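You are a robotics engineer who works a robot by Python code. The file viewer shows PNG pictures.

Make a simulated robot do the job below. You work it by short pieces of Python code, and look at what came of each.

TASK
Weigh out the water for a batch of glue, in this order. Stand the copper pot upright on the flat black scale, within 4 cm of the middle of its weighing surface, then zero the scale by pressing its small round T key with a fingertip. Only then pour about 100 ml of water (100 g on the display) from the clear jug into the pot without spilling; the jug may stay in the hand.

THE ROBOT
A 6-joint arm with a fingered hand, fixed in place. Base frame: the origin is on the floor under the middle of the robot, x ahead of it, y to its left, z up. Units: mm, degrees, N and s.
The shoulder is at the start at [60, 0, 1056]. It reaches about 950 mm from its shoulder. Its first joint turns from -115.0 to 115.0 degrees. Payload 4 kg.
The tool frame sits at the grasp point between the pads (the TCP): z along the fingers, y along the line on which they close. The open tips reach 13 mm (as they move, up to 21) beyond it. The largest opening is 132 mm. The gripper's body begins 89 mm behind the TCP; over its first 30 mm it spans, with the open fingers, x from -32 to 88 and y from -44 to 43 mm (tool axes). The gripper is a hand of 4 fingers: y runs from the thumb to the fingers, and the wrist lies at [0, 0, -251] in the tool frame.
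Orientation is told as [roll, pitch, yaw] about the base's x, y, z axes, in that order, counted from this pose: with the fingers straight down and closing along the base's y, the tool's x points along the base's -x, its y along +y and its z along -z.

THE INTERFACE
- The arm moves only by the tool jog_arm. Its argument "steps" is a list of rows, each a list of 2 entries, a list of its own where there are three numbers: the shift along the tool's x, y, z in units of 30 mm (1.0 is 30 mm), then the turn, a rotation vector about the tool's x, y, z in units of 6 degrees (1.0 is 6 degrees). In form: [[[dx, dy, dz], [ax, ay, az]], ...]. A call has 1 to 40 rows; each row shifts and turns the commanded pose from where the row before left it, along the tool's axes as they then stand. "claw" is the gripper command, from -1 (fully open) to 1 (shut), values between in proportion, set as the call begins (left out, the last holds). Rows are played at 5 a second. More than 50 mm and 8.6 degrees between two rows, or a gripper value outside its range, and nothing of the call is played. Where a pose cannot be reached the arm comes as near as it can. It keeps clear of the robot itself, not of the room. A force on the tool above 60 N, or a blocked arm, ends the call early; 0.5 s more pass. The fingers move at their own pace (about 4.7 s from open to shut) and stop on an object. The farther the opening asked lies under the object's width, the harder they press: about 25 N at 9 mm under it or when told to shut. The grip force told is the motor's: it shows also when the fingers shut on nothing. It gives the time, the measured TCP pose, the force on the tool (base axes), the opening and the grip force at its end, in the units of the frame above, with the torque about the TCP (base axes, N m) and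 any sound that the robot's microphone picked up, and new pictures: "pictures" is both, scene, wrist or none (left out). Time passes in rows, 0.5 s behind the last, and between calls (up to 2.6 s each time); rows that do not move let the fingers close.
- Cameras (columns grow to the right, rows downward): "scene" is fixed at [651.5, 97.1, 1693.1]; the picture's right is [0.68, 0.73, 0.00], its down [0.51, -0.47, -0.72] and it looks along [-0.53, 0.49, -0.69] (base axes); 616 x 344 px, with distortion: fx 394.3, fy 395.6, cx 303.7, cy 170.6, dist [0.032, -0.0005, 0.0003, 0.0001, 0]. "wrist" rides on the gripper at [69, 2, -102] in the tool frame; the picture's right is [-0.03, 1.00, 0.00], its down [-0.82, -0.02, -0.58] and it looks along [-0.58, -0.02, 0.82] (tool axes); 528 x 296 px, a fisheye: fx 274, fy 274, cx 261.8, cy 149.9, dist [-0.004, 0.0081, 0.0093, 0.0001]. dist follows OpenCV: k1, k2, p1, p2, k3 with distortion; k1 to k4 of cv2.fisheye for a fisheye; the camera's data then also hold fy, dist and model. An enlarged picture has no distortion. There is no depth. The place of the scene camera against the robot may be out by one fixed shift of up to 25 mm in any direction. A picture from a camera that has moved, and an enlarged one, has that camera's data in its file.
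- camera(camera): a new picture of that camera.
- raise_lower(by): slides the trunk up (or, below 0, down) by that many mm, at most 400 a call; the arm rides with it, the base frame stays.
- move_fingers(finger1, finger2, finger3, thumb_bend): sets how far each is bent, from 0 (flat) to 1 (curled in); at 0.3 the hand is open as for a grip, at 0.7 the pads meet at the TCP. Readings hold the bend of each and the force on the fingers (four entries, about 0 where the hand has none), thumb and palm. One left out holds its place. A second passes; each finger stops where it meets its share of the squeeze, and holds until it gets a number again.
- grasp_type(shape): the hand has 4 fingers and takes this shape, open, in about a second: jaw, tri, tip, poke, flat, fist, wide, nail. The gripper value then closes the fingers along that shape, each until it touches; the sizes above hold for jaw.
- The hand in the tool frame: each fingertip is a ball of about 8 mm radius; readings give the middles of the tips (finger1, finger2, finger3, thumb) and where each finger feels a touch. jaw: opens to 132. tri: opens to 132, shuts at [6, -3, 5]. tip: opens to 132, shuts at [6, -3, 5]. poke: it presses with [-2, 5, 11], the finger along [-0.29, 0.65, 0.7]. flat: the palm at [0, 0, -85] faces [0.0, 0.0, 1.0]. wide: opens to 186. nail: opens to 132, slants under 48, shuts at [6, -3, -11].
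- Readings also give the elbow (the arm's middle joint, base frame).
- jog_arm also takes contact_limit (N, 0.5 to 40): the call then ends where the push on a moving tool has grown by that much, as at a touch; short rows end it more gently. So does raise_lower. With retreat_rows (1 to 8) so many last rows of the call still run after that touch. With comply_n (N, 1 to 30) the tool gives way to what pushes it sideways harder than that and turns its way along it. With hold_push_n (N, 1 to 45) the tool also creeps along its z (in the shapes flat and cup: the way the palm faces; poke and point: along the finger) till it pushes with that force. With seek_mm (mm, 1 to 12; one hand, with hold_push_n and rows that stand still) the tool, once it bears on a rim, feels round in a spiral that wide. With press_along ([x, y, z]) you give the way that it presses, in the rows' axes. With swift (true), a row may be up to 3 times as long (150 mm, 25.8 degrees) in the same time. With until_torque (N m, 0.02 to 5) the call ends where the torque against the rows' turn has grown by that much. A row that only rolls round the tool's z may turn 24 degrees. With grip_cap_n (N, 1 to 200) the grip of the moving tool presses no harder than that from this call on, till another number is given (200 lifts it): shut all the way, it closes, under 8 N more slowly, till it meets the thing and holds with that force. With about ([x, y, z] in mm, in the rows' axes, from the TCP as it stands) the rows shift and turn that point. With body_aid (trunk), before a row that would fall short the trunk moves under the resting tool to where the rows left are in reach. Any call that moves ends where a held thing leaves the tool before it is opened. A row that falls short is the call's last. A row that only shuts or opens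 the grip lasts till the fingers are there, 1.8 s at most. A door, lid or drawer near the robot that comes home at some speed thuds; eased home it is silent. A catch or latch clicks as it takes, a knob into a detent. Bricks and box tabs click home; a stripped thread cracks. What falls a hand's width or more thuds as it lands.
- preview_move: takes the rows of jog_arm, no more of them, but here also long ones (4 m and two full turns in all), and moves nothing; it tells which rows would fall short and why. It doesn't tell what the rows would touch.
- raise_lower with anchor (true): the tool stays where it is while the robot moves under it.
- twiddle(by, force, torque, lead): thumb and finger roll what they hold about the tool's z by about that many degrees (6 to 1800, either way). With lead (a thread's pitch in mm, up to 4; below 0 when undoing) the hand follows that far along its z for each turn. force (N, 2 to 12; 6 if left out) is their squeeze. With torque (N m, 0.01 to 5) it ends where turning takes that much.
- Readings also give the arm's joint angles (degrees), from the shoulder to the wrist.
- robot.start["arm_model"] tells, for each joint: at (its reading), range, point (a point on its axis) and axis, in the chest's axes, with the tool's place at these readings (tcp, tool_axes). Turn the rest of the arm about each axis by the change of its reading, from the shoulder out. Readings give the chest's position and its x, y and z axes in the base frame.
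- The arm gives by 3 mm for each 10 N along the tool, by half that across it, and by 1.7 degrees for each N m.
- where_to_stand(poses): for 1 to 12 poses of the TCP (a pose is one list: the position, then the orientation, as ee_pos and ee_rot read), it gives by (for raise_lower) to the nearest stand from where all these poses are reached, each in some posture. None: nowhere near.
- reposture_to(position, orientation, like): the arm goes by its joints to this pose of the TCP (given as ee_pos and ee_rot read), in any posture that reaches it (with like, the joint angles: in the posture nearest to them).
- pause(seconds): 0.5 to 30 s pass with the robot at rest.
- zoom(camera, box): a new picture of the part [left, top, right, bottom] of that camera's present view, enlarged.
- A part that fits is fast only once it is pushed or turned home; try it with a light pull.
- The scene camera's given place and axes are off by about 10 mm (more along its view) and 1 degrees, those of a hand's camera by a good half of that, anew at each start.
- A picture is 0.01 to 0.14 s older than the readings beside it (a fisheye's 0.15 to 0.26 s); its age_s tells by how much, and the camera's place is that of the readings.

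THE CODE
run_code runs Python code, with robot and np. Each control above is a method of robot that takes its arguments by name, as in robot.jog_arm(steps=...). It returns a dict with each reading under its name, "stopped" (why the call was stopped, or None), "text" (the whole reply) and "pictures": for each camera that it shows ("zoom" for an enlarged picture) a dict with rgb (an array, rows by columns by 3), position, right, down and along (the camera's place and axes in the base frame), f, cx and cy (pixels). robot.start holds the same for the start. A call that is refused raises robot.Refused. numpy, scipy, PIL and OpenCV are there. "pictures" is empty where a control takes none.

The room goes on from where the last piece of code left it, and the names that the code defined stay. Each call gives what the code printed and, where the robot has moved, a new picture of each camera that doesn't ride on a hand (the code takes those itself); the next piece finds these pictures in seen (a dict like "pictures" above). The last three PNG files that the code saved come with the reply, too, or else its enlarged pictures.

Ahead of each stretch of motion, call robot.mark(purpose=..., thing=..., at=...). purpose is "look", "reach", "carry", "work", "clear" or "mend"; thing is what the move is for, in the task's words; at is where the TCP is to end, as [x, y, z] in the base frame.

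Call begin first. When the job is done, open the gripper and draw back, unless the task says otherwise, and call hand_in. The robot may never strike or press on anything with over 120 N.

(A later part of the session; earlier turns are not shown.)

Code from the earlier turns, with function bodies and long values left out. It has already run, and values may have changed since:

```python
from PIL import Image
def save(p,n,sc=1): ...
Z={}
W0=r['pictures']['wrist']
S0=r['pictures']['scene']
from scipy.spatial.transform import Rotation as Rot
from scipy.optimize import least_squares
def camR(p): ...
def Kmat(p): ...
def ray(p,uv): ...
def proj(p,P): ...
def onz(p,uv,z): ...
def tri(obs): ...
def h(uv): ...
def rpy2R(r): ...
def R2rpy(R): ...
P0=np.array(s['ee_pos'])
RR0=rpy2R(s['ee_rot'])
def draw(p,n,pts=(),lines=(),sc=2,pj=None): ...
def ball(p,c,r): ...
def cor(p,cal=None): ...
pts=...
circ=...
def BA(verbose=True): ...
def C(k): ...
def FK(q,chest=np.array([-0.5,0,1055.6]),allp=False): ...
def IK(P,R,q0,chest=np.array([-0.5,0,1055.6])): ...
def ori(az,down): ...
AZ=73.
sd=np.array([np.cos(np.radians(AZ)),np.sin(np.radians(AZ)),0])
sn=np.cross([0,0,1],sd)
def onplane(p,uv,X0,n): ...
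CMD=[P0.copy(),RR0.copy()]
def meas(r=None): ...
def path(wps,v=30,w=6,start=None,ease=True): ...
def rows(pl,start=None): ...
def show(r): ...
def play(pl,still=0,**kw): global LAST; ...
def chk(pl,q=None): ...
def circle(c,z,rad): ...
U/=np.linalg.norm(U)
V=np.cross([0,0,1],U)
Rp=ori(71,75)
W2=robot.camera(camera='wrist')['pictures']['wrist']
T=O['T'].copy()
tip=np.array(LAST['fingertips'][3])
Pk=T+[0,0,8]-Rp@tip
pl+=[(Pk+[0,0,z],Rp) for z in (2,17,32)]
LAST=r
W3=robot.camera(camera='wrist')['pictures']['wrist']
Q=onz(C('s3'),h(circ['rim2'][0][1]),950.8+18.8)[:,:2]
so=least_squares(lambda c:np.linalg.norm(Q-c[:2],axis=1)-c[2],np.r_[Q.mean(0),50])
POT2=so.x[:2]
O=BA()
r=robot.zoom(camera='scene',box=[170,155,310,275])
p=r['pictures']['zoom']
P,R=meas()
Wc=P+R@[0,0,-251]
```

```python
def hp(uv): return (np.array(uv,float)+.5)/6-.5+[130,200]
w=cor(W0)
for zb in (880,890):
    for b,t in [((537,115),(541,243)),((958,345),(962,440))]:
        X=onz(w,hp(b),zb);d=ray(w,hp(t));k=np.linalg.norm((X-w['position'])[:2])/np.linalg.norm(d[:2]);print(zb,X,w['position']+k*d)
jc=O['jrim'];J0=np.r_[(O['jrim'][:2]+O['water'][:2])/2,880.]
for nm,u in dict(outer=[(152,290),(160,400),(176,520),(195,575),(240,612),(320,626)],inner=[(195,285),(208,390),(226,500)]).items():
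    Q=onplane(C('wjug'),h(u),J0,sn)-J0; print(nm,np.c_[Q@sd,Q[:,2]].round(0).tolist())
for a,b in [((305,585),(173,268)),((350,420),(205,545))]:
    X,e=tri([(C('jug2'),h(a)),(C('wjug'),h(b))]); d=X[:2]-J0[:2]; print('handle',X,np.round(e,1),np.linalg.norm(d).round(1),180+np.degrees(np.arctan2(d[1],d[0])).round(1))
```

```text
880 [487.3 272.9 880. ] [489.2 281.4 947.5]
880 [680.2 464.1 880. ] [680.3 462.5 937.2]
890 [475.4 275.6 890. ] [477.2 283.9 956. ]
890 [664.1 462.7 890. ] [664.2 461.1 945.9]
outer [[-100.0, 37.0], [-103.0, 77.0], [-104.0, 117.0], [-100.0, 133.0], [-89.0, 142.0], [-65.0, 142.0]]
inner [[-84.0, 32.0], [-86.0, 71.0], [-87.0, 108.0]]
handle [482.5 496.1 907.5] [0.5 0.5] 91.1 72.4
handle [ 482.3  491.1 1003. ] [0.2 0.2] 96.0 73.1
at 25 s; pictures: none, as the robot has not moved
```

```python
AJ=71.;ad=np.array([np.cos(np.radians(AJ)),np.sin(np.radians(AJ)),0])
Rj=ori(AJ,4);Gj=J0+[0,0,85]-ad*20
pre=Gj-ad*90+[0,0,10]
wps=[(np.array([250,378,995.]),ori(AJ,62)),(np.array([400,410,1005.]),ori(AJ,32)),(pre-ad*35+[-4,0,10],ori(AJ,18)),(pre,ori(AJ,13))]
pl=path(wps,v=28,w=5.5)
q=np.array(LAST['joint angles'])
for P,R in pl+[(Gj,Rj)]:
    q,e=IK(P,R,q);Wc=P+R@[0,0,-251];print(P,q,e,'wrist',Wc,'rtip',P+R@[-18,74,13])
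print(robot.preview_move(steps=rows(pl+[(Gj,Rj)]))['text'])
```

```text
[204.3 373.6 961.2] [-68.3  13.2   0.  131.9   2.5  18.1  85.1] 0.0 wrist [ 180.6  304.8 1201.4] rtip [269.9 336.7 943.5]
[218.7 374.7 976.2] [-65.9  11.    0.  132.6   6.5  16.   78.9] 0.0 wrist [ 190.   291.3 1211.2] rtip [284.7 338.9 957.7]
[240.5 376.9 992.1] [-62.    9.1   0.  133.7  18.6  12.3  63.7] 0.0 wrist [ 204.9  273.5 1218. ] rtip [307.1 342.9 972.6]
[264.3 379.8 997. ] [-57.7   9.2   0.  135.2  52.4   8.6  26.5] 0.0 wrist [ 222.1  257.3 1212. ] rtip [331.4 347.5 976.6]
[290.5 383.7 999.9] [-53.1  10.4   0.  136.   97.3  10.6 -22. ] 0.0 wrist [ 242.2  243.4 1202.3] rtip [358.3 353.2 978.8]
[ 318.2  388.7 1002.1] [-48.5  12.6   0.  136.2 118.   16.7 -46.2] 0.0 wrist [ 264.1  231.6 1190.2] rtip [386.6 360.  980.5]
[ 346.3  394.7 1003.7] [-44.3  15.5   0.  135.7 126.3  24.  -57.8] 0.0 wrist [ 286.8  221.9 1175.7] rtip [415.3 367.9 981.7]
[ 373.6  401.7 1004.7] [-40.6  19.1   0.  134.7 130.4  31.7 -64.8] 0.0 wrist [ 309.1  214.3 1158.6] rtip [443.3 376.9 982.5]
[ 399.1  409.7 1005. ] [-37.6  23.2   0.  133.3 133.1  39.6 -69.8] 0.0 wrist [ 330.   208.9 1138.8] rtip [469.5 386.9 982.8]
[ 424.   420.2 1000.6] [-35.4  28.4   0.  131.2 135.4  47.8 -74.1] 0.0 wrist [ 350.9  207.7 1112.3] rtip [495.2 399.5 978.7]
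[447.2 434.6 990.9] [-34.3  34.4   0.  128.  137.4  55.4 -77.3] 0.0 wrist [ 370.9  213.1 1081.1] rtip [519.  415.9 969.5]
[463.5 452.5 982.5] [-34.6  39.5   0.  124.4 139.3  60.7 -79.1] 0.0 wrist [ 385.2  225.2 1054.6] rtip [535.8 435.3 961.6]
[471.4 469.5 977.5] [-35.7  42.6   0.  121.4 141.   63.  -79.7] 0.0 wrist [ 392.2  239.5 1039.2] rtip [544.  453.2 956.8]
[474.3 479.  975. ] [-36.4  44.1   0.  119.9 142.1  64.  -80. ] 0.0 wrist [ 394.7  247.7 1031.5] rtip [547.1 463.  954.5]
[503.6 564.1 965. ] [-42.   55.3   0.  102.8 148.4  67.  -78.7] 0.0 wrist [422.1 327.3 982.5] rtip [577.4 551.1 946.1]
every row is in reach
fingertips at the last pose, as now bent (base frame): [[504.0, 529.0, 984.0], [503.0, 527.0, 948.0], [482.0, 533.0, 948.0], [506.0, 568.0, 963.0]]
at 25 s; pictures: scene
```

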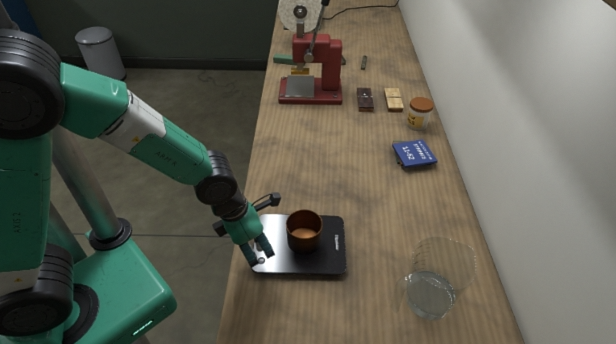

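```python
# jug frame: origin bottom centre, x to the spout, z up
def jugR(az,th): return Rot.from_euler('ZY',[az,th],degrees=True).as_matrix()
RJ0=jugR(AZ,0); relR=RJ0.T@Rj; relP=RJ0.T@(Gj-J0); LIP=np.array([70.5,0,145.])
RIMZ=969.5
def pourpose(az,th,back,hgt):
    R=jugR(az,th);a=np.radians(az);L=np.r_[POT2-back*np.array([np.cos(a),np.sin(a)]),RIMZ+hgt];o=L-R@LIP
    return o+R@relP,R@relR
DISP=(O['d1']+O['d2'])/2+U*11
def segd(a,b,c,d):
    t=np.linspace(0,1,200)[:,None];A=a+t*(b-a);B=c+t*(d-c);return np.linalg.norm(A[:,None]-B[None],axis=2).min()
scp=cor(S0)['position']
for az in (85,95,105,115,125,135):
    q=np.array([-50,40,0,120,130,60,-70.]);print('az',az)
    for th,back,hg in [(0,70,110),(20,55,90),(40,35,60),(60,20,28),(70,15,18),(78,15,14)]:
        P,R=pourpose(az,th,back,hg);q,e=IK(P,R,q)
        wc=dict(cor(W0));Rc=RR0.T@camR(wc);wc['position']=P+R@RR0.T@(wc['position']-P0);wc['right'],wc['down'],wc['along']=(R@Rc).T
        _,_,ps=FK(q,allp=True)
        print('  ',th,P,q,e,*( (2*proj(wc,[DISP-V*25,DISP+V*25])).round().tolist(),[round(segd(scp,DISP,a,b)) for a,b in[(ps[4],ps[5]),(ps[5],P)]]) if th>=70 else '')
# held volume against tilt
g=np.mgrid[-60:60:1.,-60:60:1.,3.5:145:1.].reshape(3,-1).T+[.5,.5,0];rin=49.4+(g[:,2]-31.4)*(57.3-49.4)/114;g=g[np.hypot(g[:,0],g[:,1])<rin]
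print('V0',(g[:,2]<31.4).sum()/1000)
for th in range(64,86,2):
    up=jugR(0,th)[2];print(th,[(g@up<np.array(l)@up).sum()//1000 for l in ([57.3,0,145],[56,0,125],[69,0,145])])
```

```text
az 85
   0 [ 212.5  321.7 1019.5] [ -30.7   49.1    0.   173.7  122.1  111.3 -125.3] 0.0
   20 [ 212.5  321.6 1034.1] [-37.    9.6   0.  167.2 133.1  63.8 -88.1] 0.0
   40 [ 214.   339.2 1041.7] [-50.9  -3.9   0.  150.7 109.7  23.4 -46. ] 0.0
   60 [ 216.2  364.8 1045.9] [-61.6   0.8   0.  131.2  20.   24.5  50.6] 0.0
   70 [ 217.5  379.6 1052. ] [-65.3   6.    0.  119.9   5.5  38.5  66.9] 0.0 [[414.0, 182.0], [334.0, 126.0]] [171, 37]
   78 [ 218.4  389.4 1059.5] [-67.5  10.6   0.  110.6   0.6  50.6  72.4] 0.0 [[414.0, 156.0], [333.0, 102.0]] [187, 47]
az 95
   0 [ 240.4  321.6 1019.5] [ -20.1   39.9    0.   160.9  107.4   92.2 -109.9] 0.0
   20 [ 240.4  321.5 1034.1] [-25.6  13.4   0.  157.  108.5  62.6 -80.8] 0.0
   40 [ 238.9  339.1 1041.7] [-40.3   1.3   0.  144.8  88.1  34.5 -40.9] 0.0
   60 [ 236.7  364.7 1045.9] [-55.    3.5   0.  128.   30.3  30.4  26.7] 0.0
   70 [ 235.4  379.5 1052. ] [-60.8   7.6   0.  117.8  11.1  40.7  48.6] 0.0 [[383.0, 166.0], [315.0, 98.0]] [146, 30]
   78 [ 234.5  389.3 1059.5] [-64.4  11.6   0.  109.1   3.   51.4  58. ] 0.0 [[383.0, 141.0], [313.0, 74.0]] [171, 42]
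az 105
   0 [ 268.   326.3 1019.5] [-17.2  38.1   0.  147.6  94.6  86.4 -95.6] 0.0
   20 [ 268.   326.3 1034.1] [-21.5  18.4   0.  145.2  91.1  64.6 -72.7] 0.0
   40 [ 263.4  343.3 1041.7] [-34.5   7.5   0.  136.6  74.3  43.8 -40. ] 0.0
   60 [ 256.8  368.1 1045.9] [-50.1   7.2   0.  123.2  33.9  37.3  10.5] 0.0
   70 [ 253.   382.5 1052. ] [-57.1  10.1   0.  114.4  15.1  44.1  32.7] 0.0 [[355.0, 146.0], [302.0, 67.0]] [124, 32]
   78 [ 250.4  392.  1059.5] [-61.7  13.3   0.  106.8   5.   52.8  44.2] 0.0 [[355.0, 121.0], [299.0, 44.0]] [157, 43]
az 115
   0 [ 294.3  335.8 1019.5] [-17.5  39.8   0.  133.7  84.1  86.6 -83.6] 0.0
   20 [ 294.4  335.7 1034.1] [-21.   24.    0.  132.4  78.3  68.9 -65.4] 0.0
   40 [ 286.9  351.7 1041.7] [-31.9  13.9   0.  126.9  64.   52.1 -39.5] 0.0
   60 [ 276.   375.  1045.9] [-46.8  11.6   0.  117.   34.2  44.5  -0.9] 0.0
   70 [ 269.8  388.5 1052. ] [-54.3  13.2   0.  110.   17.4  48.4  19.1] 0.0 [[332.0, 121.0], [295.0, 35.0]] [106, 42]
   78 [ 265.6  397.4 1059.5] [-59.5  15.4   0.  103.6   6.7  54.9  31.3] 0.0 [[331.0, 97.0], [290.0, 11.0]] [147, 51]
az 125
   0 [ 318.6  349.7 1019.5] [-19.4  43.5   0.  119.3  75.8  90.2 -73.3] 0.0
   20 [ 318.7  349.6 1034.1] [-22.2  30.1   0.  118.9  68.5  74.8 -59.1] 0.0
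   40 [ 308.5  364.1 1041.7] [-31.4  20.4   0.  116.   56.   60.3 -39.2] 0.0
   60 [ 293.8  385.1 1045.9] [-45.   16.4   0.  109.8  32.8  51.7  -9.6] 0.0
   70 [ 285.3  397.3 1052. ] [-52.4  16.7   0.  104.7  18.4  53.2   7.5] 0.0 [[314.0, 93.0], [293.0, 1.0]] [98, 55]
   78 [ 279.6  405.4 1059.5] [-57.9  18.    0.   99.8   7.8  57.5  19.3] 0.0 [[312.0, 69.0], [287.0, -23.0]] [143, 63]
az 135
   0 [ 340.1  367.6 1019.5] [-22.2  48.4   0.  104.1  69.6  95.8 -64.3] 0.0
   20 [ 340.2  367.5 1034.1] [-24.5  36.6   0.  104.4  61.1  82.2 -53.7] 0.0
   40 [ 327.7  380.  1041.7] [-32.3  27.1   0.  104.1  49.5  68.7 -39.1] 0.0
   60 [ 309.5  398.2 1045.9] [-44.3  21.6   0.  101.6  30.8  59.  -16.7] 0.0
   70 [ 299.   408.7 1052. ] [-51.4  20.6   0.   98.6  18.5  58.3  -2.6] 0.0 [[302.0, 62.0], [298.0, -32.0]] [100, 73]
   78 [ 292.1  415.6 1059.5] [-56.9  20.8   0.   95.2   8.5  60.6   8.2] 0.0 [[298.0, 38.0], [290.0, -58.0]] [142, 78]
V0 206.168
64 [np.int64(298), np.int64(207), np.int64(177)]
66 [np.int64(258), np.int64(179), np.int64(143)]
68 [np.int64(220), np.int64(152), np.int64(111)]
70 [np.int64(185), np.int64(127), np.int64(83)]
72 [np.int64(152), np.int64(104), np.int64(58)]
74 [np.int64(120), np.int64(82), np.int64(37)]
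76 [np.int64(92), np.int64(63), np.int64(20)]
78 [np.int64(66), np.int64(44), np.int64(7)]
80 [np.int64(43), np.int64(28), np.int64(1)]
82 [np.int64(23), np.int64(15), np.int64(0)]
84 [np.int64(8), np.int64(5), np.int64(0)]
at 25 s; pictures: none, as the robot has not moved
```

```python
wps=[(np.array([285,385,997.]),ori(AJ+3,64)),(np.array([405,414,1005.]),ori(AJ+2,38)),(pre-ad*33+[-4,0,10],ori(AJ,20)),(pre,ori(AJ,13))]
pl=path(wps,v=24,w=5)
chk(pl)
robot.mark(purpose='reach',thing='clear jug',at=Gj.tolist())
r=robot.grasp_type(shape='jaw');LAST=r;show(r)
r=play(pl,claw=-1,grip_cap_n=200,pictures='none')
W4=robot.camera(camera='wrist')['pictures']['wrist'];W4['cam']='wrist'
hl=[J0+np.outer([-100,-103,-104,-100,-89,-60],sd)+np.outer([37,77,117,133,141,141],[0,0,1])]
draw(cor(W4),'w.png',lines=[circle(J0,1025.3,58.8),circle(J0,911.4,49.4)]+hl)
r=robot.zoom(camera='scene',box=[300,200,500,344]);save(r['pictures']['zoom'],'z.png',2)
```

```text
[204.2 373.8 958.4] [-68.3  13.9   0.  131.2   2.5  19.1  84.8] 0.0
[218.1 375.2 967.9] [-66.   13.    0.  130.6   5.5  19.1  79.3] 0.0
[238.3 377.8 980.2] [-62.6  12.1   0.  129.5  10.4  19.2  70.8] 0.0
[258.9 380.8 990. ] [-59.3  11.8   0.  128.4  16.6  18.9  61.2] 0.0
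[279.7 384.1 996.2] [-55.9  12.    0.  127.8  25.6  17.7  49.1] 0.0
[301.5 387.9 998.9] [-52.4  12.9   0.  127.7  40.4  16.   31.4] 0.0
[ 324.7  392.4 1001.1] [-48.8  14.1   0.  127.8  61.4  15.6   7.7] 0.0
[ 348.4  397.5 1002.8] [-45.2  15.8   0.  127.8  83.7  17.5 -16.9] 0.0
[ 371.2  403.2 1004.1] [-42.   18.    0.  127.8 101.1  21.6 -36.3] 0.0
[ 392.2  409.4 1004.8] [-39.4  20.5   0.  127.8 113.1  27.1 -49.7] 0.0
[ 410.2  416.1 1004.8] [-37.5  23.3   0.  127.7 121.6  33.1 -59.2] 0.0
[ 426.4  423.2 1001.2] [-36.1  26.7   0.  127.5 128.1  39.6 -66.4] 0.0
[441.  431.6 995. ] [-35.2  30.7   0.  126.9 133.   46.3 -71.8] 0.0
[454.  441.9 988. ] [-34.8  34.9   0.  125.7 136.5  52.9 -75.7] 0.0
[465.  456.1 981.9] [-35.   39.2   0.  123.5 139.2  58.8 -78.3] 0.0
[471.4 470.9 977.3] [-35.9  42.4   0.  121.2 141.1  62.3 -79.5] 0.0
[474.3 479.  975. ] [-36.4  44.1   0.  119.9 142.1  64.  -80. ] 0.0
{'stopped': None, 'time': 26.0, 'ee_pos': [197.3, 372.7, 953.4], 'ee_rot': [0.0, 15.0, -109.0], 'ft_force': [0.1, -0.4, -0.2], 'ft_torque': [-0.02, 0.02, 0.03], 'opening': 129.1, 'finger_force': 0.1, 'finger forces': [0.0, 0.1, 0.0, 0.0, 0.0, 0.0], 'joint angles': [-69.4, 14.5, 0.0, 131.7, 1.3, 18.8, 87.2]}
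err [ 1.4 -0.6 -0.3] [0.1 0.2 0.1]
{'stopped': None, 'time': 29.8, 'ee_pos': [475.7, 478.4, 974.7], 'ee_rot': [-0.8, 77.0, -109.7], 'ft_force': [-0.5, -0.3, 1.2], 'ft_torque': [0.01, 0.02, 0.0], 'opening': 132.0, 'finger_force': 0.0, 'finger forces': [0.0, 0.0, 0.0, 0.1, 0.1, 0.0], 'joint angles': [-36.3, 44.3, 0.0, 120.0, 142.0, 64.3, -80.0]}
at 30 s; pictures: scene, w.png, z.png
```

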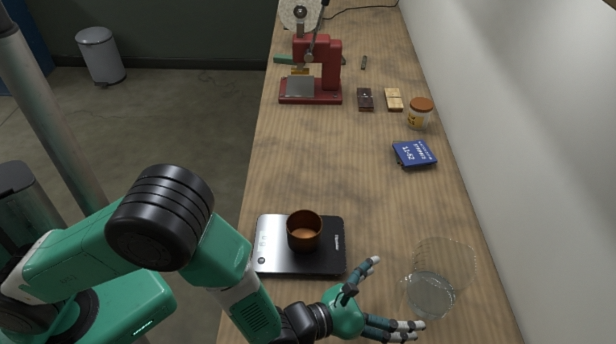

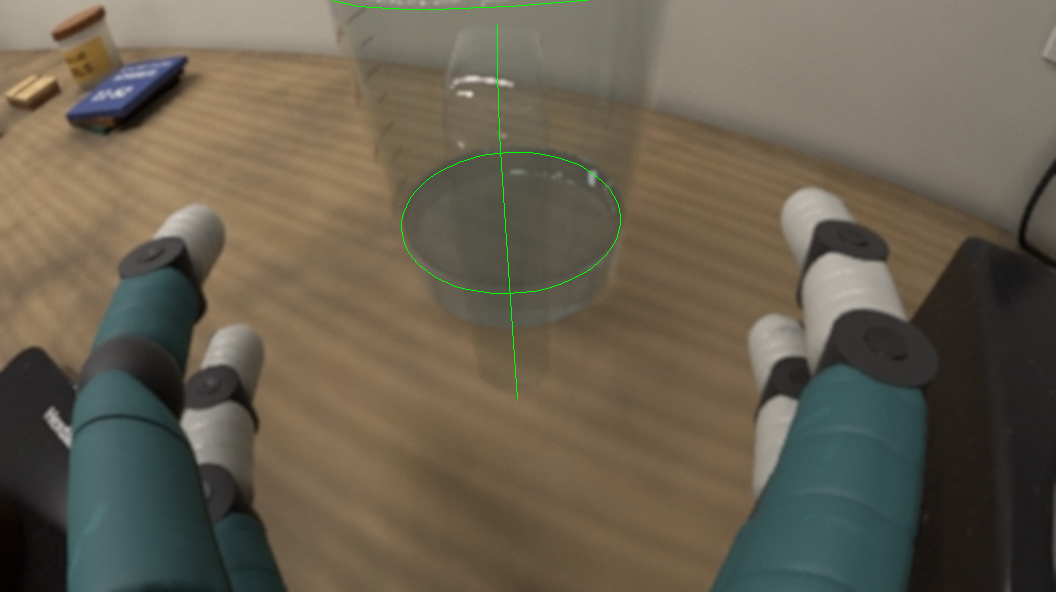

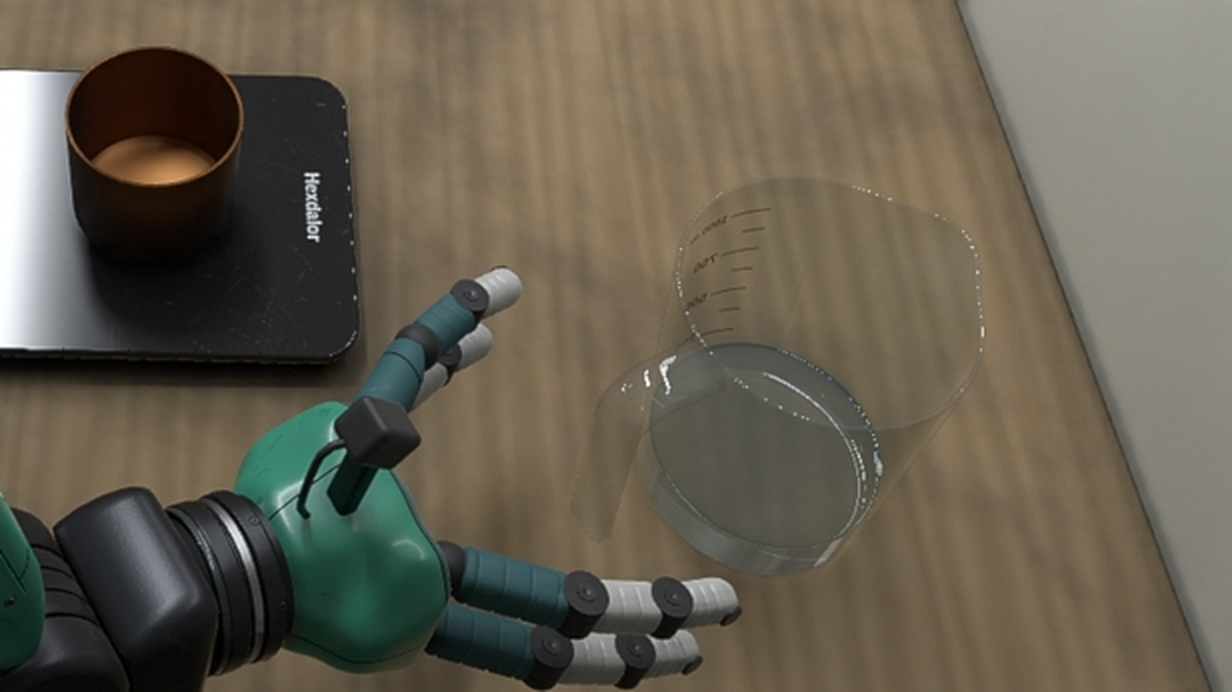

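```python
Z['w4']=W4
r=robot.zoom(camera='wrist',box=[160,0,345,205]);p=r['pictures']['zoom'];p['cam']='wrist';Z['wj4']=p
draw(cor(p),'w.png',lines=[circle(J0,1025.3,58.8),circle(J0,911.4,49.4),circle(J0,880,49.4)]+hl)
X,e=tri([(cor(W4),h((975,240))),(cor(W0),hp((962,440)))]);print(X,e)
Q=onz(cor(W4),h([(975,240),(1005,585)]),X[2]);print(Q,Q@V, np.array([483,283,0])@V)
```

```text
[660.9 460.6 952.1] [3.806820700690196, 3.806820700690078]
[[668.8 462.5 952.1]
 [567.5 365.5 952.1]] [-152.  -147.9] -145.561185863269
at 30 s; pictures: w.png
```

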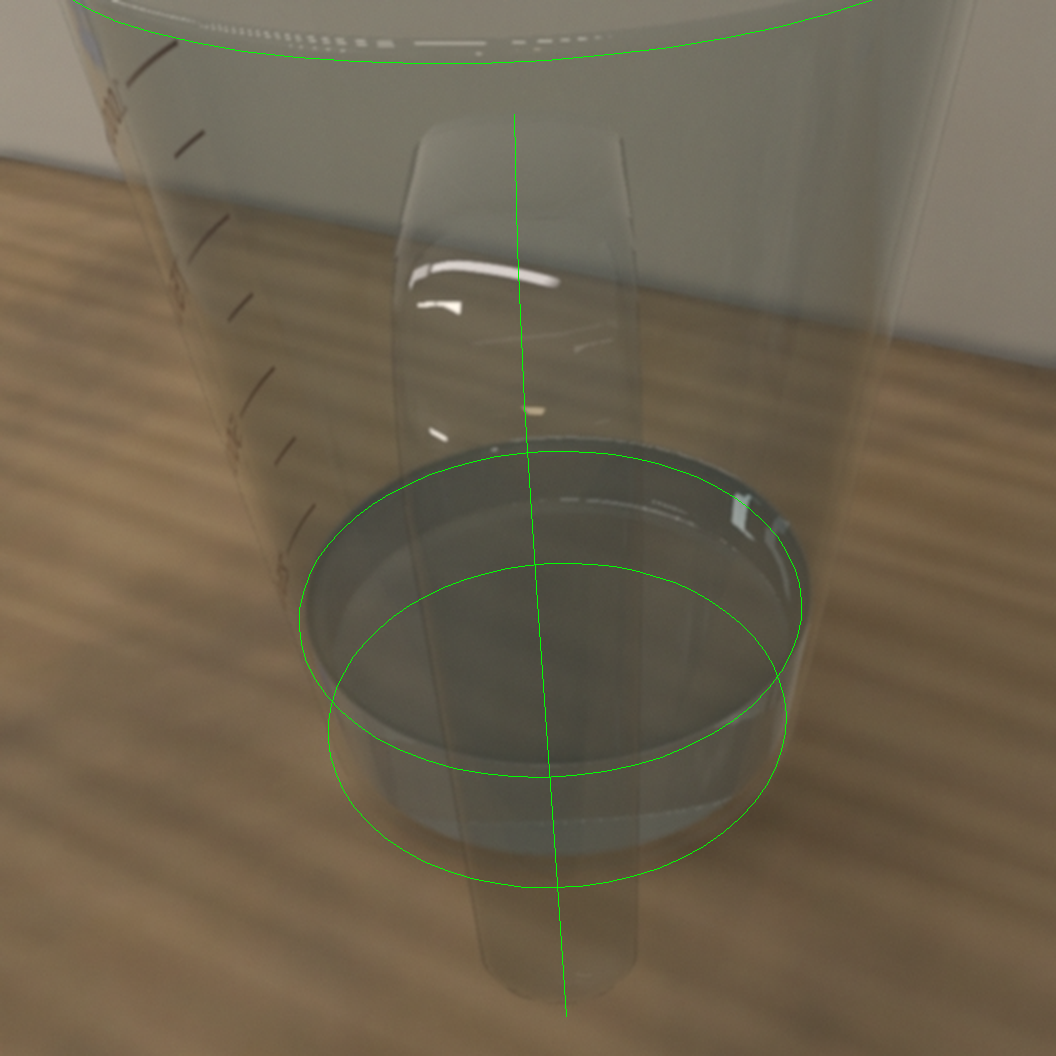

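```python
circ['water'].append(('wj4',[(304,610),(810,595),(560,436),(548,767),(400,482),(720,478),(400,730),(700,730)]))
circ['jrim'].append(('wj4',[(210,24),(330,41),(450,44),(580,39)]))
pts['j1000'].append(('wj4',(128,84)));pts['j750'].append(('wj4',(189,262)));pts['j500'].append(('wj4',(242,414)))
O=BA()
J0=np.r_[(O['jrim'][:2]+O['water'][:2])/2,880.];print(J0)
Gj=J0+[0,0,85]-ad*19.5
robot.mark(purpose='reach',thing='clear jug',at=Gj.tolist())
r=play(path([(Gj-ad*10,Rj)],v=18,w=3),pictures='none')
r=play(path([(Gj,Rj)],v=2.5,ease=False),contact_limit=2,pictures='none');print(r['text'])
W5=robot.camera(camera='wrist')['pictures']['wrist'];W5['cam']='wrist'
draw(cor(W5),'w.png',lines=[circle(J0,O['jrim'][2],58.8),circle(J0,O['water'][2],49.4)])
r=robot.zoom(camera='scene',box=[350,225,500,344]);save(r['pictures']['zoom'],'z.png',2)
```

```text
cost 21.710541143219118 192 {'scene': [-13.87, 9.05, 12.93, 0.36, 0.45, 0.15], 'wrist': [5.77, -5.02, -0.52, -0.49, 0.12, 0.14]} [2.5 2.3 1.  0.1 0.2 0.1 0.5 0.3 0.4 0.1 0.1 0.1 0.4 0.4 0.9]
T [197.8 375.  901.3]
H [269.3 552.6 900. ]
d1 [128.7 426.2 899.3]
d2 [171.4 383.4 899.6]
sc [241.9 588.4 899.5]
j1000 [ 457.5  605.1 1003.7]
j750 [459.1 604.6 977.5]
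j500 [460.9 604.2 949.3]
rim [ 33.3 697.3 951.6  41.9]
jrim [ 511.7  582.9 1026.9   59. ]
water [511.6 583.6 913.1  49.5]
[511.7 583.3 880. ]
err [ 0.4 -1.7 -0.4] [-0.1  0.2 -0.1]
{'stopped': None, 'time': 31.8, 'ee_pos': [502.5, 553.7, 964.6], 'ee_rot': [-1.6, 85.8, -110.7], 'ft_force': [-0.3, 0.3, -1.2], 'ft_torque': [-0.02, 0.04, -0.03], 'opening': 132.0, 'finger_force': 0.0, 'finger forces': [0.1, 0.0, 0.0, 0.0, 0.0, 0.1], 'joint angles': [-41.4, 54.9, 0.0, 104.6, 148.1, 68.2, -79.2]}
err [ 0.3 -1.8 -1.8] [-0.1  0.2 -0. ]
{'stopped': None, 'time': 33.2, 'ee_pos': [505.6, 563.0, 963.2], 'ee_rot': [-2.3, 85.8, -111.3], 'ft_force': [0.4, 0.2, -0.2], 'ft_torque': [0.02, 0.0, -0.03], 'opening': 132.0, 'finger_force': 0.1, 'finger forces': [0.0, 0.0, 0.1, 0.0, 0.0, 0.0], 'joint angles': [-41.9, 55.5, 0.0, 102.5, 148.1, 66.8, -78.4]}
time: 33.2
ee_pos: [505.6, 563.0, 963.2]
ee_rot: [-2.3, 85.8, -111.3]
ft_force: [0.4, 0.2, -0.2]
ft_torque: [0.02, 0.0, -0.03]
opening: 132.0
finger_force: 0.1
shape: jaw
bend: [0.3, 0.3, 0.3, 0.3]
finger forces: [0.0, 0.0, 0.1, 0.0, 0.0, 0.0]
fingertips: [[17.0, 73.5, 4.8], [-17.4, 73.9, 4.9], [-17.4, -74.5, 5.4], [18.8, -74.3, 6.0]]
joint angles: [-41.9, 55.5, 0.0, 102.5, 148.1, 66.8, -78.4]
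elbow: [317.2, 227.3, 1245.7]
joints allow a turn about the tool's z of: [250.0, -90.0]
trunk travel left (down, up): [-763.0, 227.0]
chest position: [-0.4, 0.1, 1055.6]
chest axes: [[1.0, 0.0, -0.0001], [0.0, 1.0, -0.0001], [0.0001, 0.0001, 1.0]]
at 33 s; pictures: scene, w.png, z.png
```

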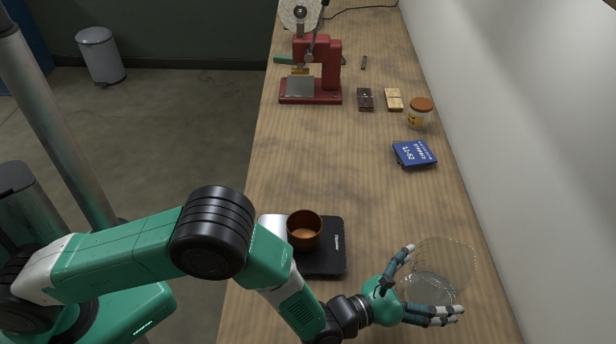

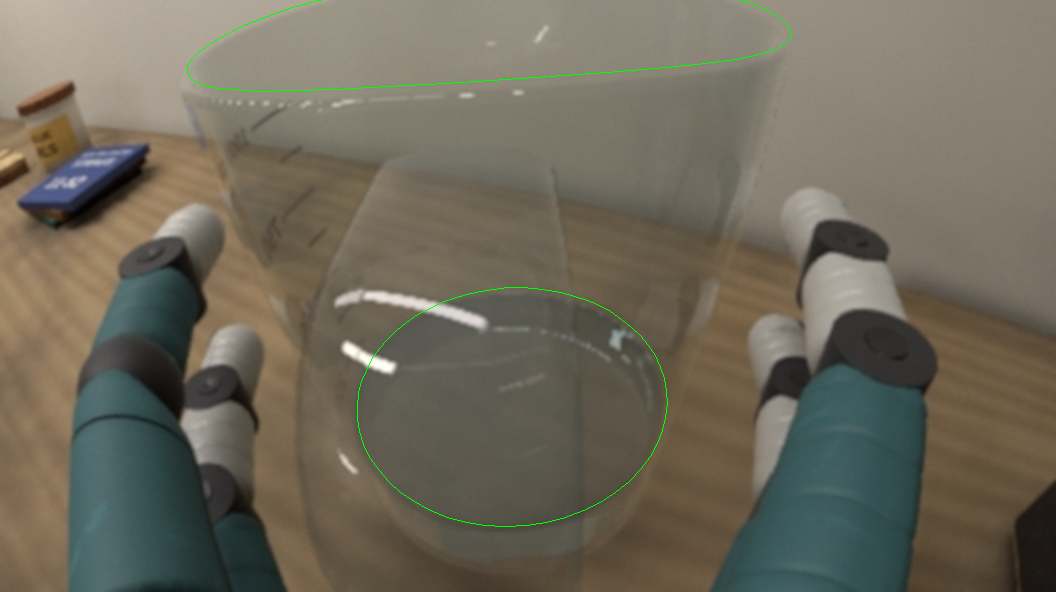

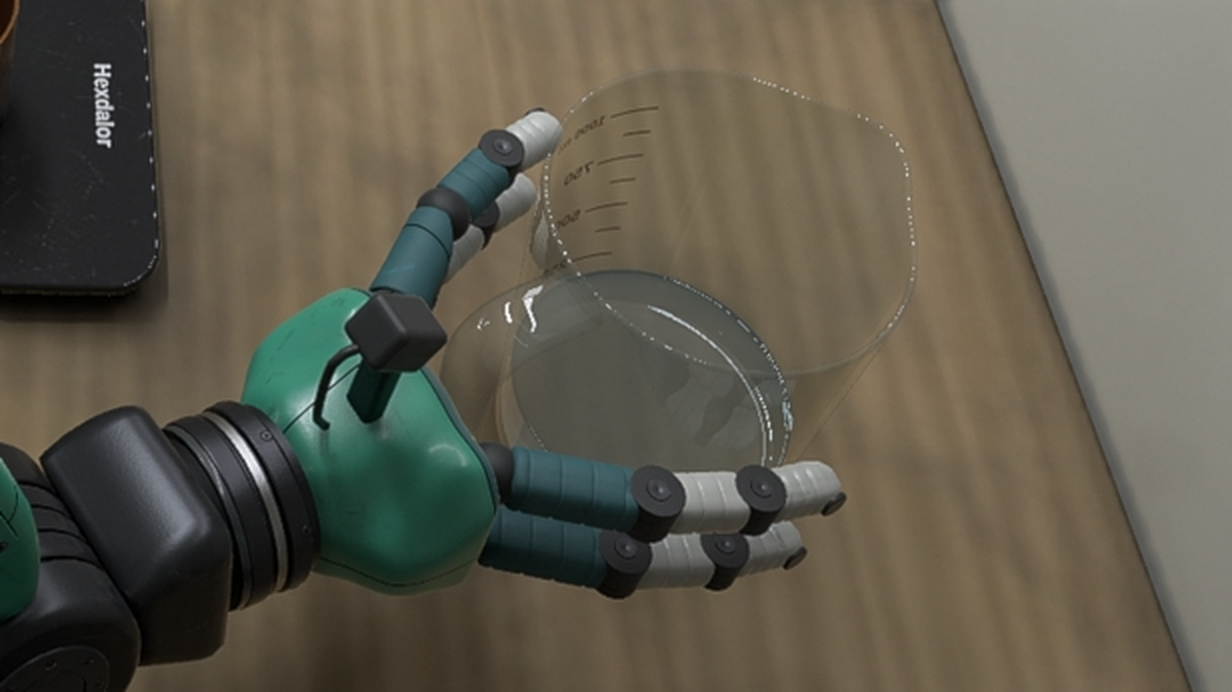

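```python
r=play(path([(Gj+ad*4,Rj)],v=2.1,ease=False),contact_limit=1.5,pictures='none')
Wb=robot.camera(camera='wrist')['pictures']['wrist'];Wb['cam']='wrist'
r=play([],still=8,claw=0.2,pictures='none');print(r['text'])
W6=robot.camera(camera='wrist')['pictures']['wrist'];W6['cam']='wrist'
draw(cor(W6),'w.png',lines=[circle(J0,1025.3,58.8),circle(J0,O['water'][2],49.4)])
r=robot.zoom(camera='scene',box=[350,225,500,344]);Z['s6']=r['pictures']['zoom'];Z['s6']['cam']='scene';save(r['pictures']['zoom'],'z.png',2)
```

```text
err [ 0.8 -1.6 -1.4] [-0.1  0.2 -0. ]
{'stopped': None, 'time': 33.9, 'ee_pos': [507.4, 567.0, 963.6], 'ee_rot': [-2.2, 85.8, -111.2], 'ft_force': [0.2, -0.3, -0.7], 'ft_torque': [-0.02, 0.04, 0.0], 'opening': 132.0, 'finger_force': 0.0, 'finger forces': [0.0, 0.0, 0.0, 0.0, 0.0, 0.0], 'joint angles': [-42.1, 55.8, 0.0, 101.8, 148.2, 66.3, -78.2]}
err [ 0.8 -1.9 -1.5] [-0.1  0.3  0.1]
{'stopped': None, 'time': 36.5, 'ee_pos': [507.4, 566.7, 963.5], 'ee_rot': [-3.1, 85.8, -112.0], 'ft_force': [0.4, -1.2, -0.7], 'ft_torque': [0.02, 0.01, 0.01], 'opening': 102.0, 'finger_force': 24.6, 'finger forces': [22.0, 21.1, 21.7, 0.0, 20.9, 0.1], 'joint angles': [-42.1, 55.8, 0.0, 101.8, 148.2, 66.4, -78.2]}
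time: 36.5
ee_pos: [507.4, 566.7, 963.5]
ee_rot: [-3.1, 85.8, -112.0]
ft_force: [0.4, -1.2, -0.7]
mean force: [0.14, -0.41, 0.02]
ft_torque: [0.02, 0.01, 0.01]
opening: 102.0
finger_force: 24.6
shape: jaw
bend: [0.39, 0.41, 0.39, 0.37]
finger forces: [22.0, 21.1, 21.7, 0.0, 20.9, 0.1]
fingertips: [[17.5, 57.9, 5.7], [-17.4, 55.4, 6.4], [-18.0, -59.2, 5.7], [19.5, -61.7, 6.3]]
touch: [[19.3, 53.8, 6.1], [-17.8, 50.6, 6.3], [-17.5, -54.5, 5.9], [19.2, -57.2, 6.8]]
joint angles: [-42.1, 55.8, 0.0, 101.8, 148.2, 66.4, -78.2]
elbow: [313.9, 232.0, 1246.0]
joints allow a turn about the tool's z of: [250.0, -90.0]
trunk travel left (down, up): [-763.0, 227.0]
chest position: [-0.4, 0.0, 1055.6]
chest axes: [[1.0, 0.0, -0.0001], [0.0, 1.0, 0.0], [0.0001, 0.0, 1.0]]
at 37 s; pictures: scene, w.png, z.png
```

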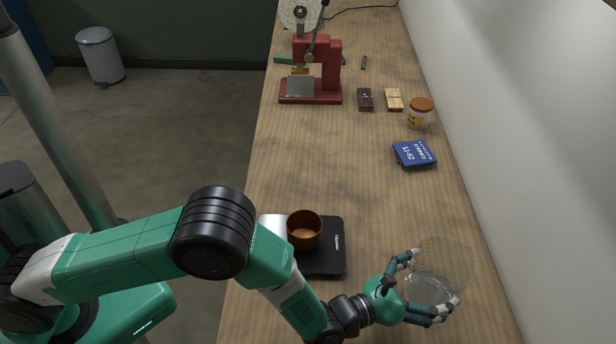

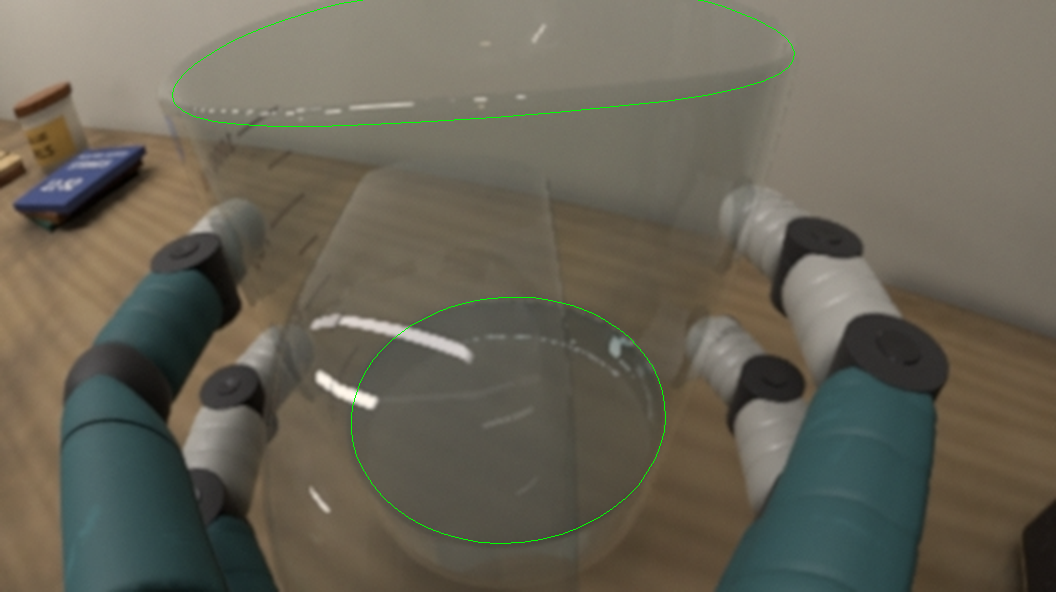

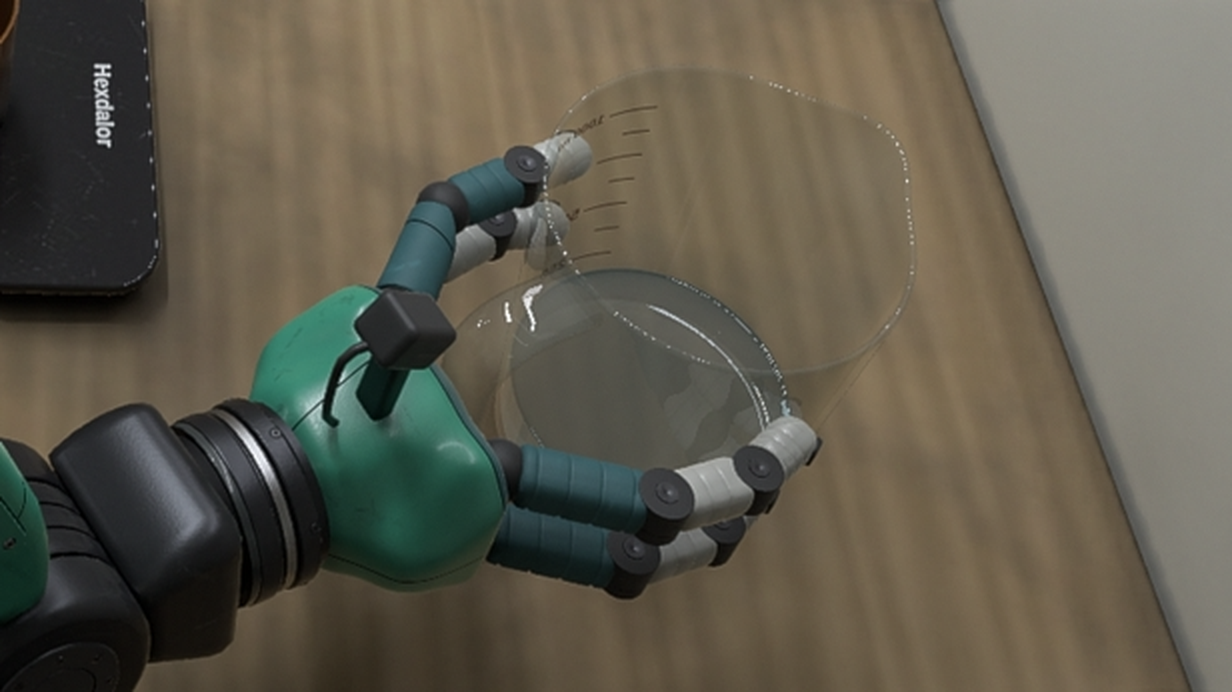

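```python
CMD[:]=meas();Pg,Rgj=meas()
JG=J0+Rgj@[0,-1,0];JG[2]=880.5
RJ0=jugR(AZ,0); relR=RJ0.T@Rgj; relP=RJ0.T@(Pg-JG); LIP=np.array([70.5,0,145.5])
def jugof(P,R): RJ=R@relR.T; return P-RJ@relP,RJ
JP=np.vstack([circle([0,0],hh,50+9*hh/145.5) for hh in np.linspace(0,145.5,30)]+[[[57+13.5*t,0,120+25.5*t] for t in np.linspace(0,1,8)]])
potpts=np.vstack([circle(POT2,z,42) for z in np.linspace(900,970,12)])
from scipy.spatial import cKDTree
KD=cKDTree(potpts)
def chk2(pl):
    q=np.array(LAST['joint angles'],float)
    for P,R in pl:
        q,e=IK(P,R,q);o,RJ=jugof(P,R);X=o+JP@RJ.T
        print(P,q,e,'tilt %.1f low %.0f pot %.0f'%(np.degrees(np.arccos(min(1,RJ[2,2]))),X[:,2].min(),KD.query(X)[0].min()),'wrist',P+R@[0,0,-251])
def jp(o,az,th): R=jugR(az,th); return np.array(o)+R@relP,R@relR
PA=100.
wps=[jp(JG+[-2,-2,22],AZ,0),jp(JG+[-55,-40,65],AZ+5,4),(np.array([340,425,1040.]),jugR(92,22)@relR),pourpose(PA,45,30,55)]
pl=path(wps,v=18,w=3);print(len(pl));chk2(pl)
print(robot.preview_move(steps=rows(pl))['text'])
```

```text
25
[507.2 566.5 970.1] [-41.9  54.8   0.  101.9 147.8  65.8 -77.6] 0.0 tilt 0.0 low 887 pot 204 wrist [426.1 329.6 988.4]
[505.9 565.2 982.2] [-41.9  53.2   0.  102.7 147.6  65.1 -77.1] 0.0 tilt 0.0 low 899 pot 203 wrist [ 424.8  328.4 1000.4]
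[501.2 561.8 995.9] [-41.8  50.9   0.  104.2 146.8  64.3 -76.5] 0.0 tilt 0.3 low 913 pot 198 wrist [ 421.6  324.5 1015.4]
[ 490.5  555.1 1009. ] [-41.7  48.1   0.  106.9 145.5  63.7 -75.9] 0.0 tilt 1.0 low 925 pot 186 wrist [ 414.8  316.9 1031.5]
[ 476.4  546.4 1020.1] [-41.5  45.2   0.  109.9 143.6  63.2 -75.3] 0.0 tilt 2.0 low 935 pot 170 wrist [ 406.3  306.9 1047.1]
[ 461.9  537.  1027.5] [-41.1  42.6   0.  112.8 141.2  62.6 -74.6] 0.0 tilt 3.3 low 941 pot 153 wrist [ 398.5  296.3 1060.1]
[ 449.2  527.7 1030.6] [-40.6  40.5   0.  115.2 138.5  62.  -73.9] 0.0 tilt 4.7 low 942 pot 137 wrist [ 393.   286.2 1069.4]
[ 436.7  517.4 1032.5] [-40.   38.6   0.  117.4 135.7  61.4 -73.2] 0.0 tilt 6.3 low 943 pot 121 wrist [ 387.7  275.4 1078.1]
[ 423.8  505.9 1034.2] [-39.3  36.5   0.  119.8 132.7  60.7 -72.4] 0.0 tilt 8.0 low 943 pot 106 wrist [ 382.2  264.1 1087. ]
[ 410.8  493.7 1035.6] [-38.5  34.3   0.  122.1 129.6  59.8 -71.6] 0.0 tilt 9.8 low 942 pot 90 wrist [ 376.3  252.5 1096.1]
[ 397.7  481.  1036.8] [-37.8  32.2   0.  124.3 126.3  58.7 -70.6] 0.0 tilt 11.7 low 942 pot 76 wrist [ 370.2  241.1 1105.4]
[ 384.6  468.1 1037.8] [-37.   29.9   0.  126.4 123.   57.5 -69.5] 0.0 tilt 13.7 low 941 pot 63 wrist [ 363.9  230.2 1114.9]
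[ 371.8  455.4 1038.5] [-36.4  27.6   0.  128.3 119.7  56.1 -68.2] 0.0 tilt 15.8 low 940 pot 52 wrist [ 357.4  220.  1124.5]
[ 359.2  443.1 1039.2] [-35.9  25.3   0.  130.  116.3  54.4 -66.6] 0.0 tilt 18.1 low 939 pot 43 wrist [ 350.7  211.  1134.4]
[ 347.2  431.6 1039.7] [-35.5  23.1   0.  131.5 112.8  52.5 -64.6] 0.0 tilt 20.5 low 938 pot 37 wrist [ 343.9  203.5 1144.4]
[ 335.7  421.1 1040.2] [-35.4  20.8   0.  132.7 109.3  50.5 -62.3] 0.0 tilt 23.0 low 938 pot 32 wrist [ 336.9  197.7 1154.6]
[ 324.5  411.  1040.6] [-35.5  18.5   0.  133.7 105.6  48.3 -59.7] 0.0 tilt 25.5 low 937 pot 30 wrist [ 329.6  193.1 1165. ]
[ 313.5  401.2 1041. ] [-35.8  16.2   0.  134.6 101.7  46.  -56.6] 0.0 tilt 28.2 low 936 pot 29 wrist [ 321.8  189.4 1175.4]
[ 302.8  391.6 1041.3] [-36.2  13.9   0.  135.4  97.6  43.7 -53. ] 0.0 tilt 30.9 low 936 pot 30 wrist [ 313.8  186.6 1185.6]
[ 292.3  382.4 1041.6] [-36.8  11.7   0.  136.   93.   41.5 -48.8] 0.0 tilt 33.7 low 935 pot 32 wrist [ 305.6  184.7 1195.7]
[ 282.1  373.3 1041.9] [-37.6   9.6   0.  136.4  88.1  39.5 -44.1] 0.0 tilt 36.5 low 935 pot 35 wrist [ 297.3  183.6 1205.5]
[ 272.1  364.6 1042.1] [-38.6   7.6   0.  136.7  82.6  37.7 -38.8] 0.0 tilt 39.3 low 935 pot 38 wrist [ 289.1  183.3 1214.8]
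[ 262.4  356.2 1042.2] [-39.6   5.7   0.  136.9  76.8  36.3 -33.1] 0.0 tilt 42.1 low 936 pot 41 wrist [ 281.   183.7 1223.6]
[ 255.8  350.5 1042.3] [-40.4   4.5   0.  137.   72.5  35.6 -28.8] 0.0 tilt 44.0 low 936 pot 43 wrist [ 275.5  184.4 1229.4]
[ 252.5  347.7 1042.3] [-40.9   3.9   0.  137.   70.3  35.3 -26.6] 0.0 tilt 45.0 low 936 pot 44 wrist [ 272.8  184.9 1232.2]
every row is in reach
fingertips at the last pose, as now bent (base frame): [[306.0, 374.0, 1050.0], [309.0, 347.0, 1027.0], [195.0, 330.0, 1025.0], [187.0, 358.0, 1048.0]]
at 37 s; pictures: scene
```

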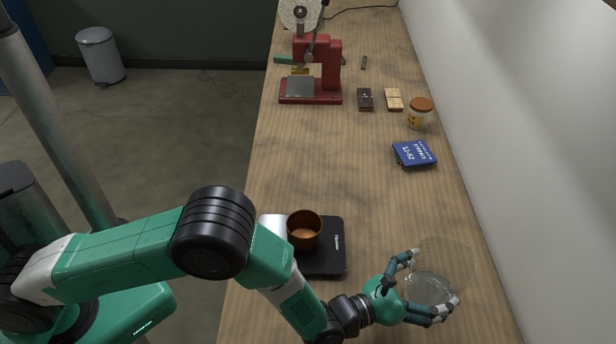

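```python
robot.mark(purpose='carry',thing='clear jug',at=pl[-1][0].tolist())
r=play(pl,still=2,pictures='none');print(r['text'])
def rimline():
    t=np.linspace(-np.pi,np.pi,120);rad=59+11.8*np.exp(-(np.degrees(t)/18.5)**2);return np.c_[rad*np.cos(t),rad*np.sin(t),np.full(120,145.5)]
def look(ov=True):
    o,RJ=jugof(*meas());L=[o+rimline()@RJ.T,circle(POT2,RIMZ,42)] if ov else []
    w=robot.camera(camera='wrist')['pictures']['wrist'];w['cam']='wrist';draw(cor(w),'w.png',lines=L)
    p=robot.zoom(camera='scene',box=[245,190,375,285])['pictures']['zoom'];p['cam']='scene';draw(cor(p),'z.png',lines=L)
    print('lip',o+RJ@LIP,'tilt',np.degrees(np.arccos(RJ[2,2])).round(2))
    return w,p
w,p=look()
```

```text
err [-0.9  0.6 -0.4] [ 0.3 -0.  -0.2]
{'stopped': None, 'time': 42.0, 'ee_pos': [251.6, 348.3, 1041.9], 'ee_rot': [1.7, 41.1, -80.6], 'ft_force': [0.1, -0.5, -3.2], 'ft_torque': [0.04, -0.02, -0.02], 'opening': 101.9, 'finger_force': 25.4, 'finger forces': [21.8, 20.9, 21.7, 0.0, 20.6, 0.0], 'joint angles': [-41.1, 4.0, 0.0, 137.4, 71.5, 35.1, -27.7]}
time: 42.0
ee_pos: [251.6, 348.3, 1041.9]
ee_rot: [1.7, 41.1, -80.6]
ft_force: [0.1, -0.5, -3.2]
mean force: [-0.41, -0.2, -3.57]
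ft_torque: [0.04, -0.02, -0.02]
opening: 101.9
finger_force: 25.4
shape: jaw
bend: [0.39, 0.41, 0.39, 0.38]
finger forces: [21.8, 20.9, 21.7, 0.0, 20.6, 0.0]
fingertips: [[17.5, 57.9, 5.7], [-17.4, 55.4, 6.4], [-17.5, -58.1, 4.7], [18.2, -62.2, 6.3]]
touch: [[19.1, 54.0, 6.8], [-18.2, 51.0, 5.7], [-18.1, -53.9, 6.1], [18.8, -57.3, 7.0]]
joint angles: [-41.1, 4.0, 0.0, 137.4, 71.5, 35.1, -27.7]
elbow: [106.7, 39.7, 1443.8]
joints allow a turn about the tool's z of: [200.0, -140.0]
trunk travel left (down, up): [-763.0, 227.0]
chest position: [-0.3, 0.2, 1055.6]
chest axes: [[1.0, 0.0, -0.0002], [0.0, 1.0, -0.0002], [0.0002, 0.0002, 1.0]]
lip [ 231.8  452.7 1024.7] tilt 44.72
at 42 s; pictures: scene, w.png, z.png
```

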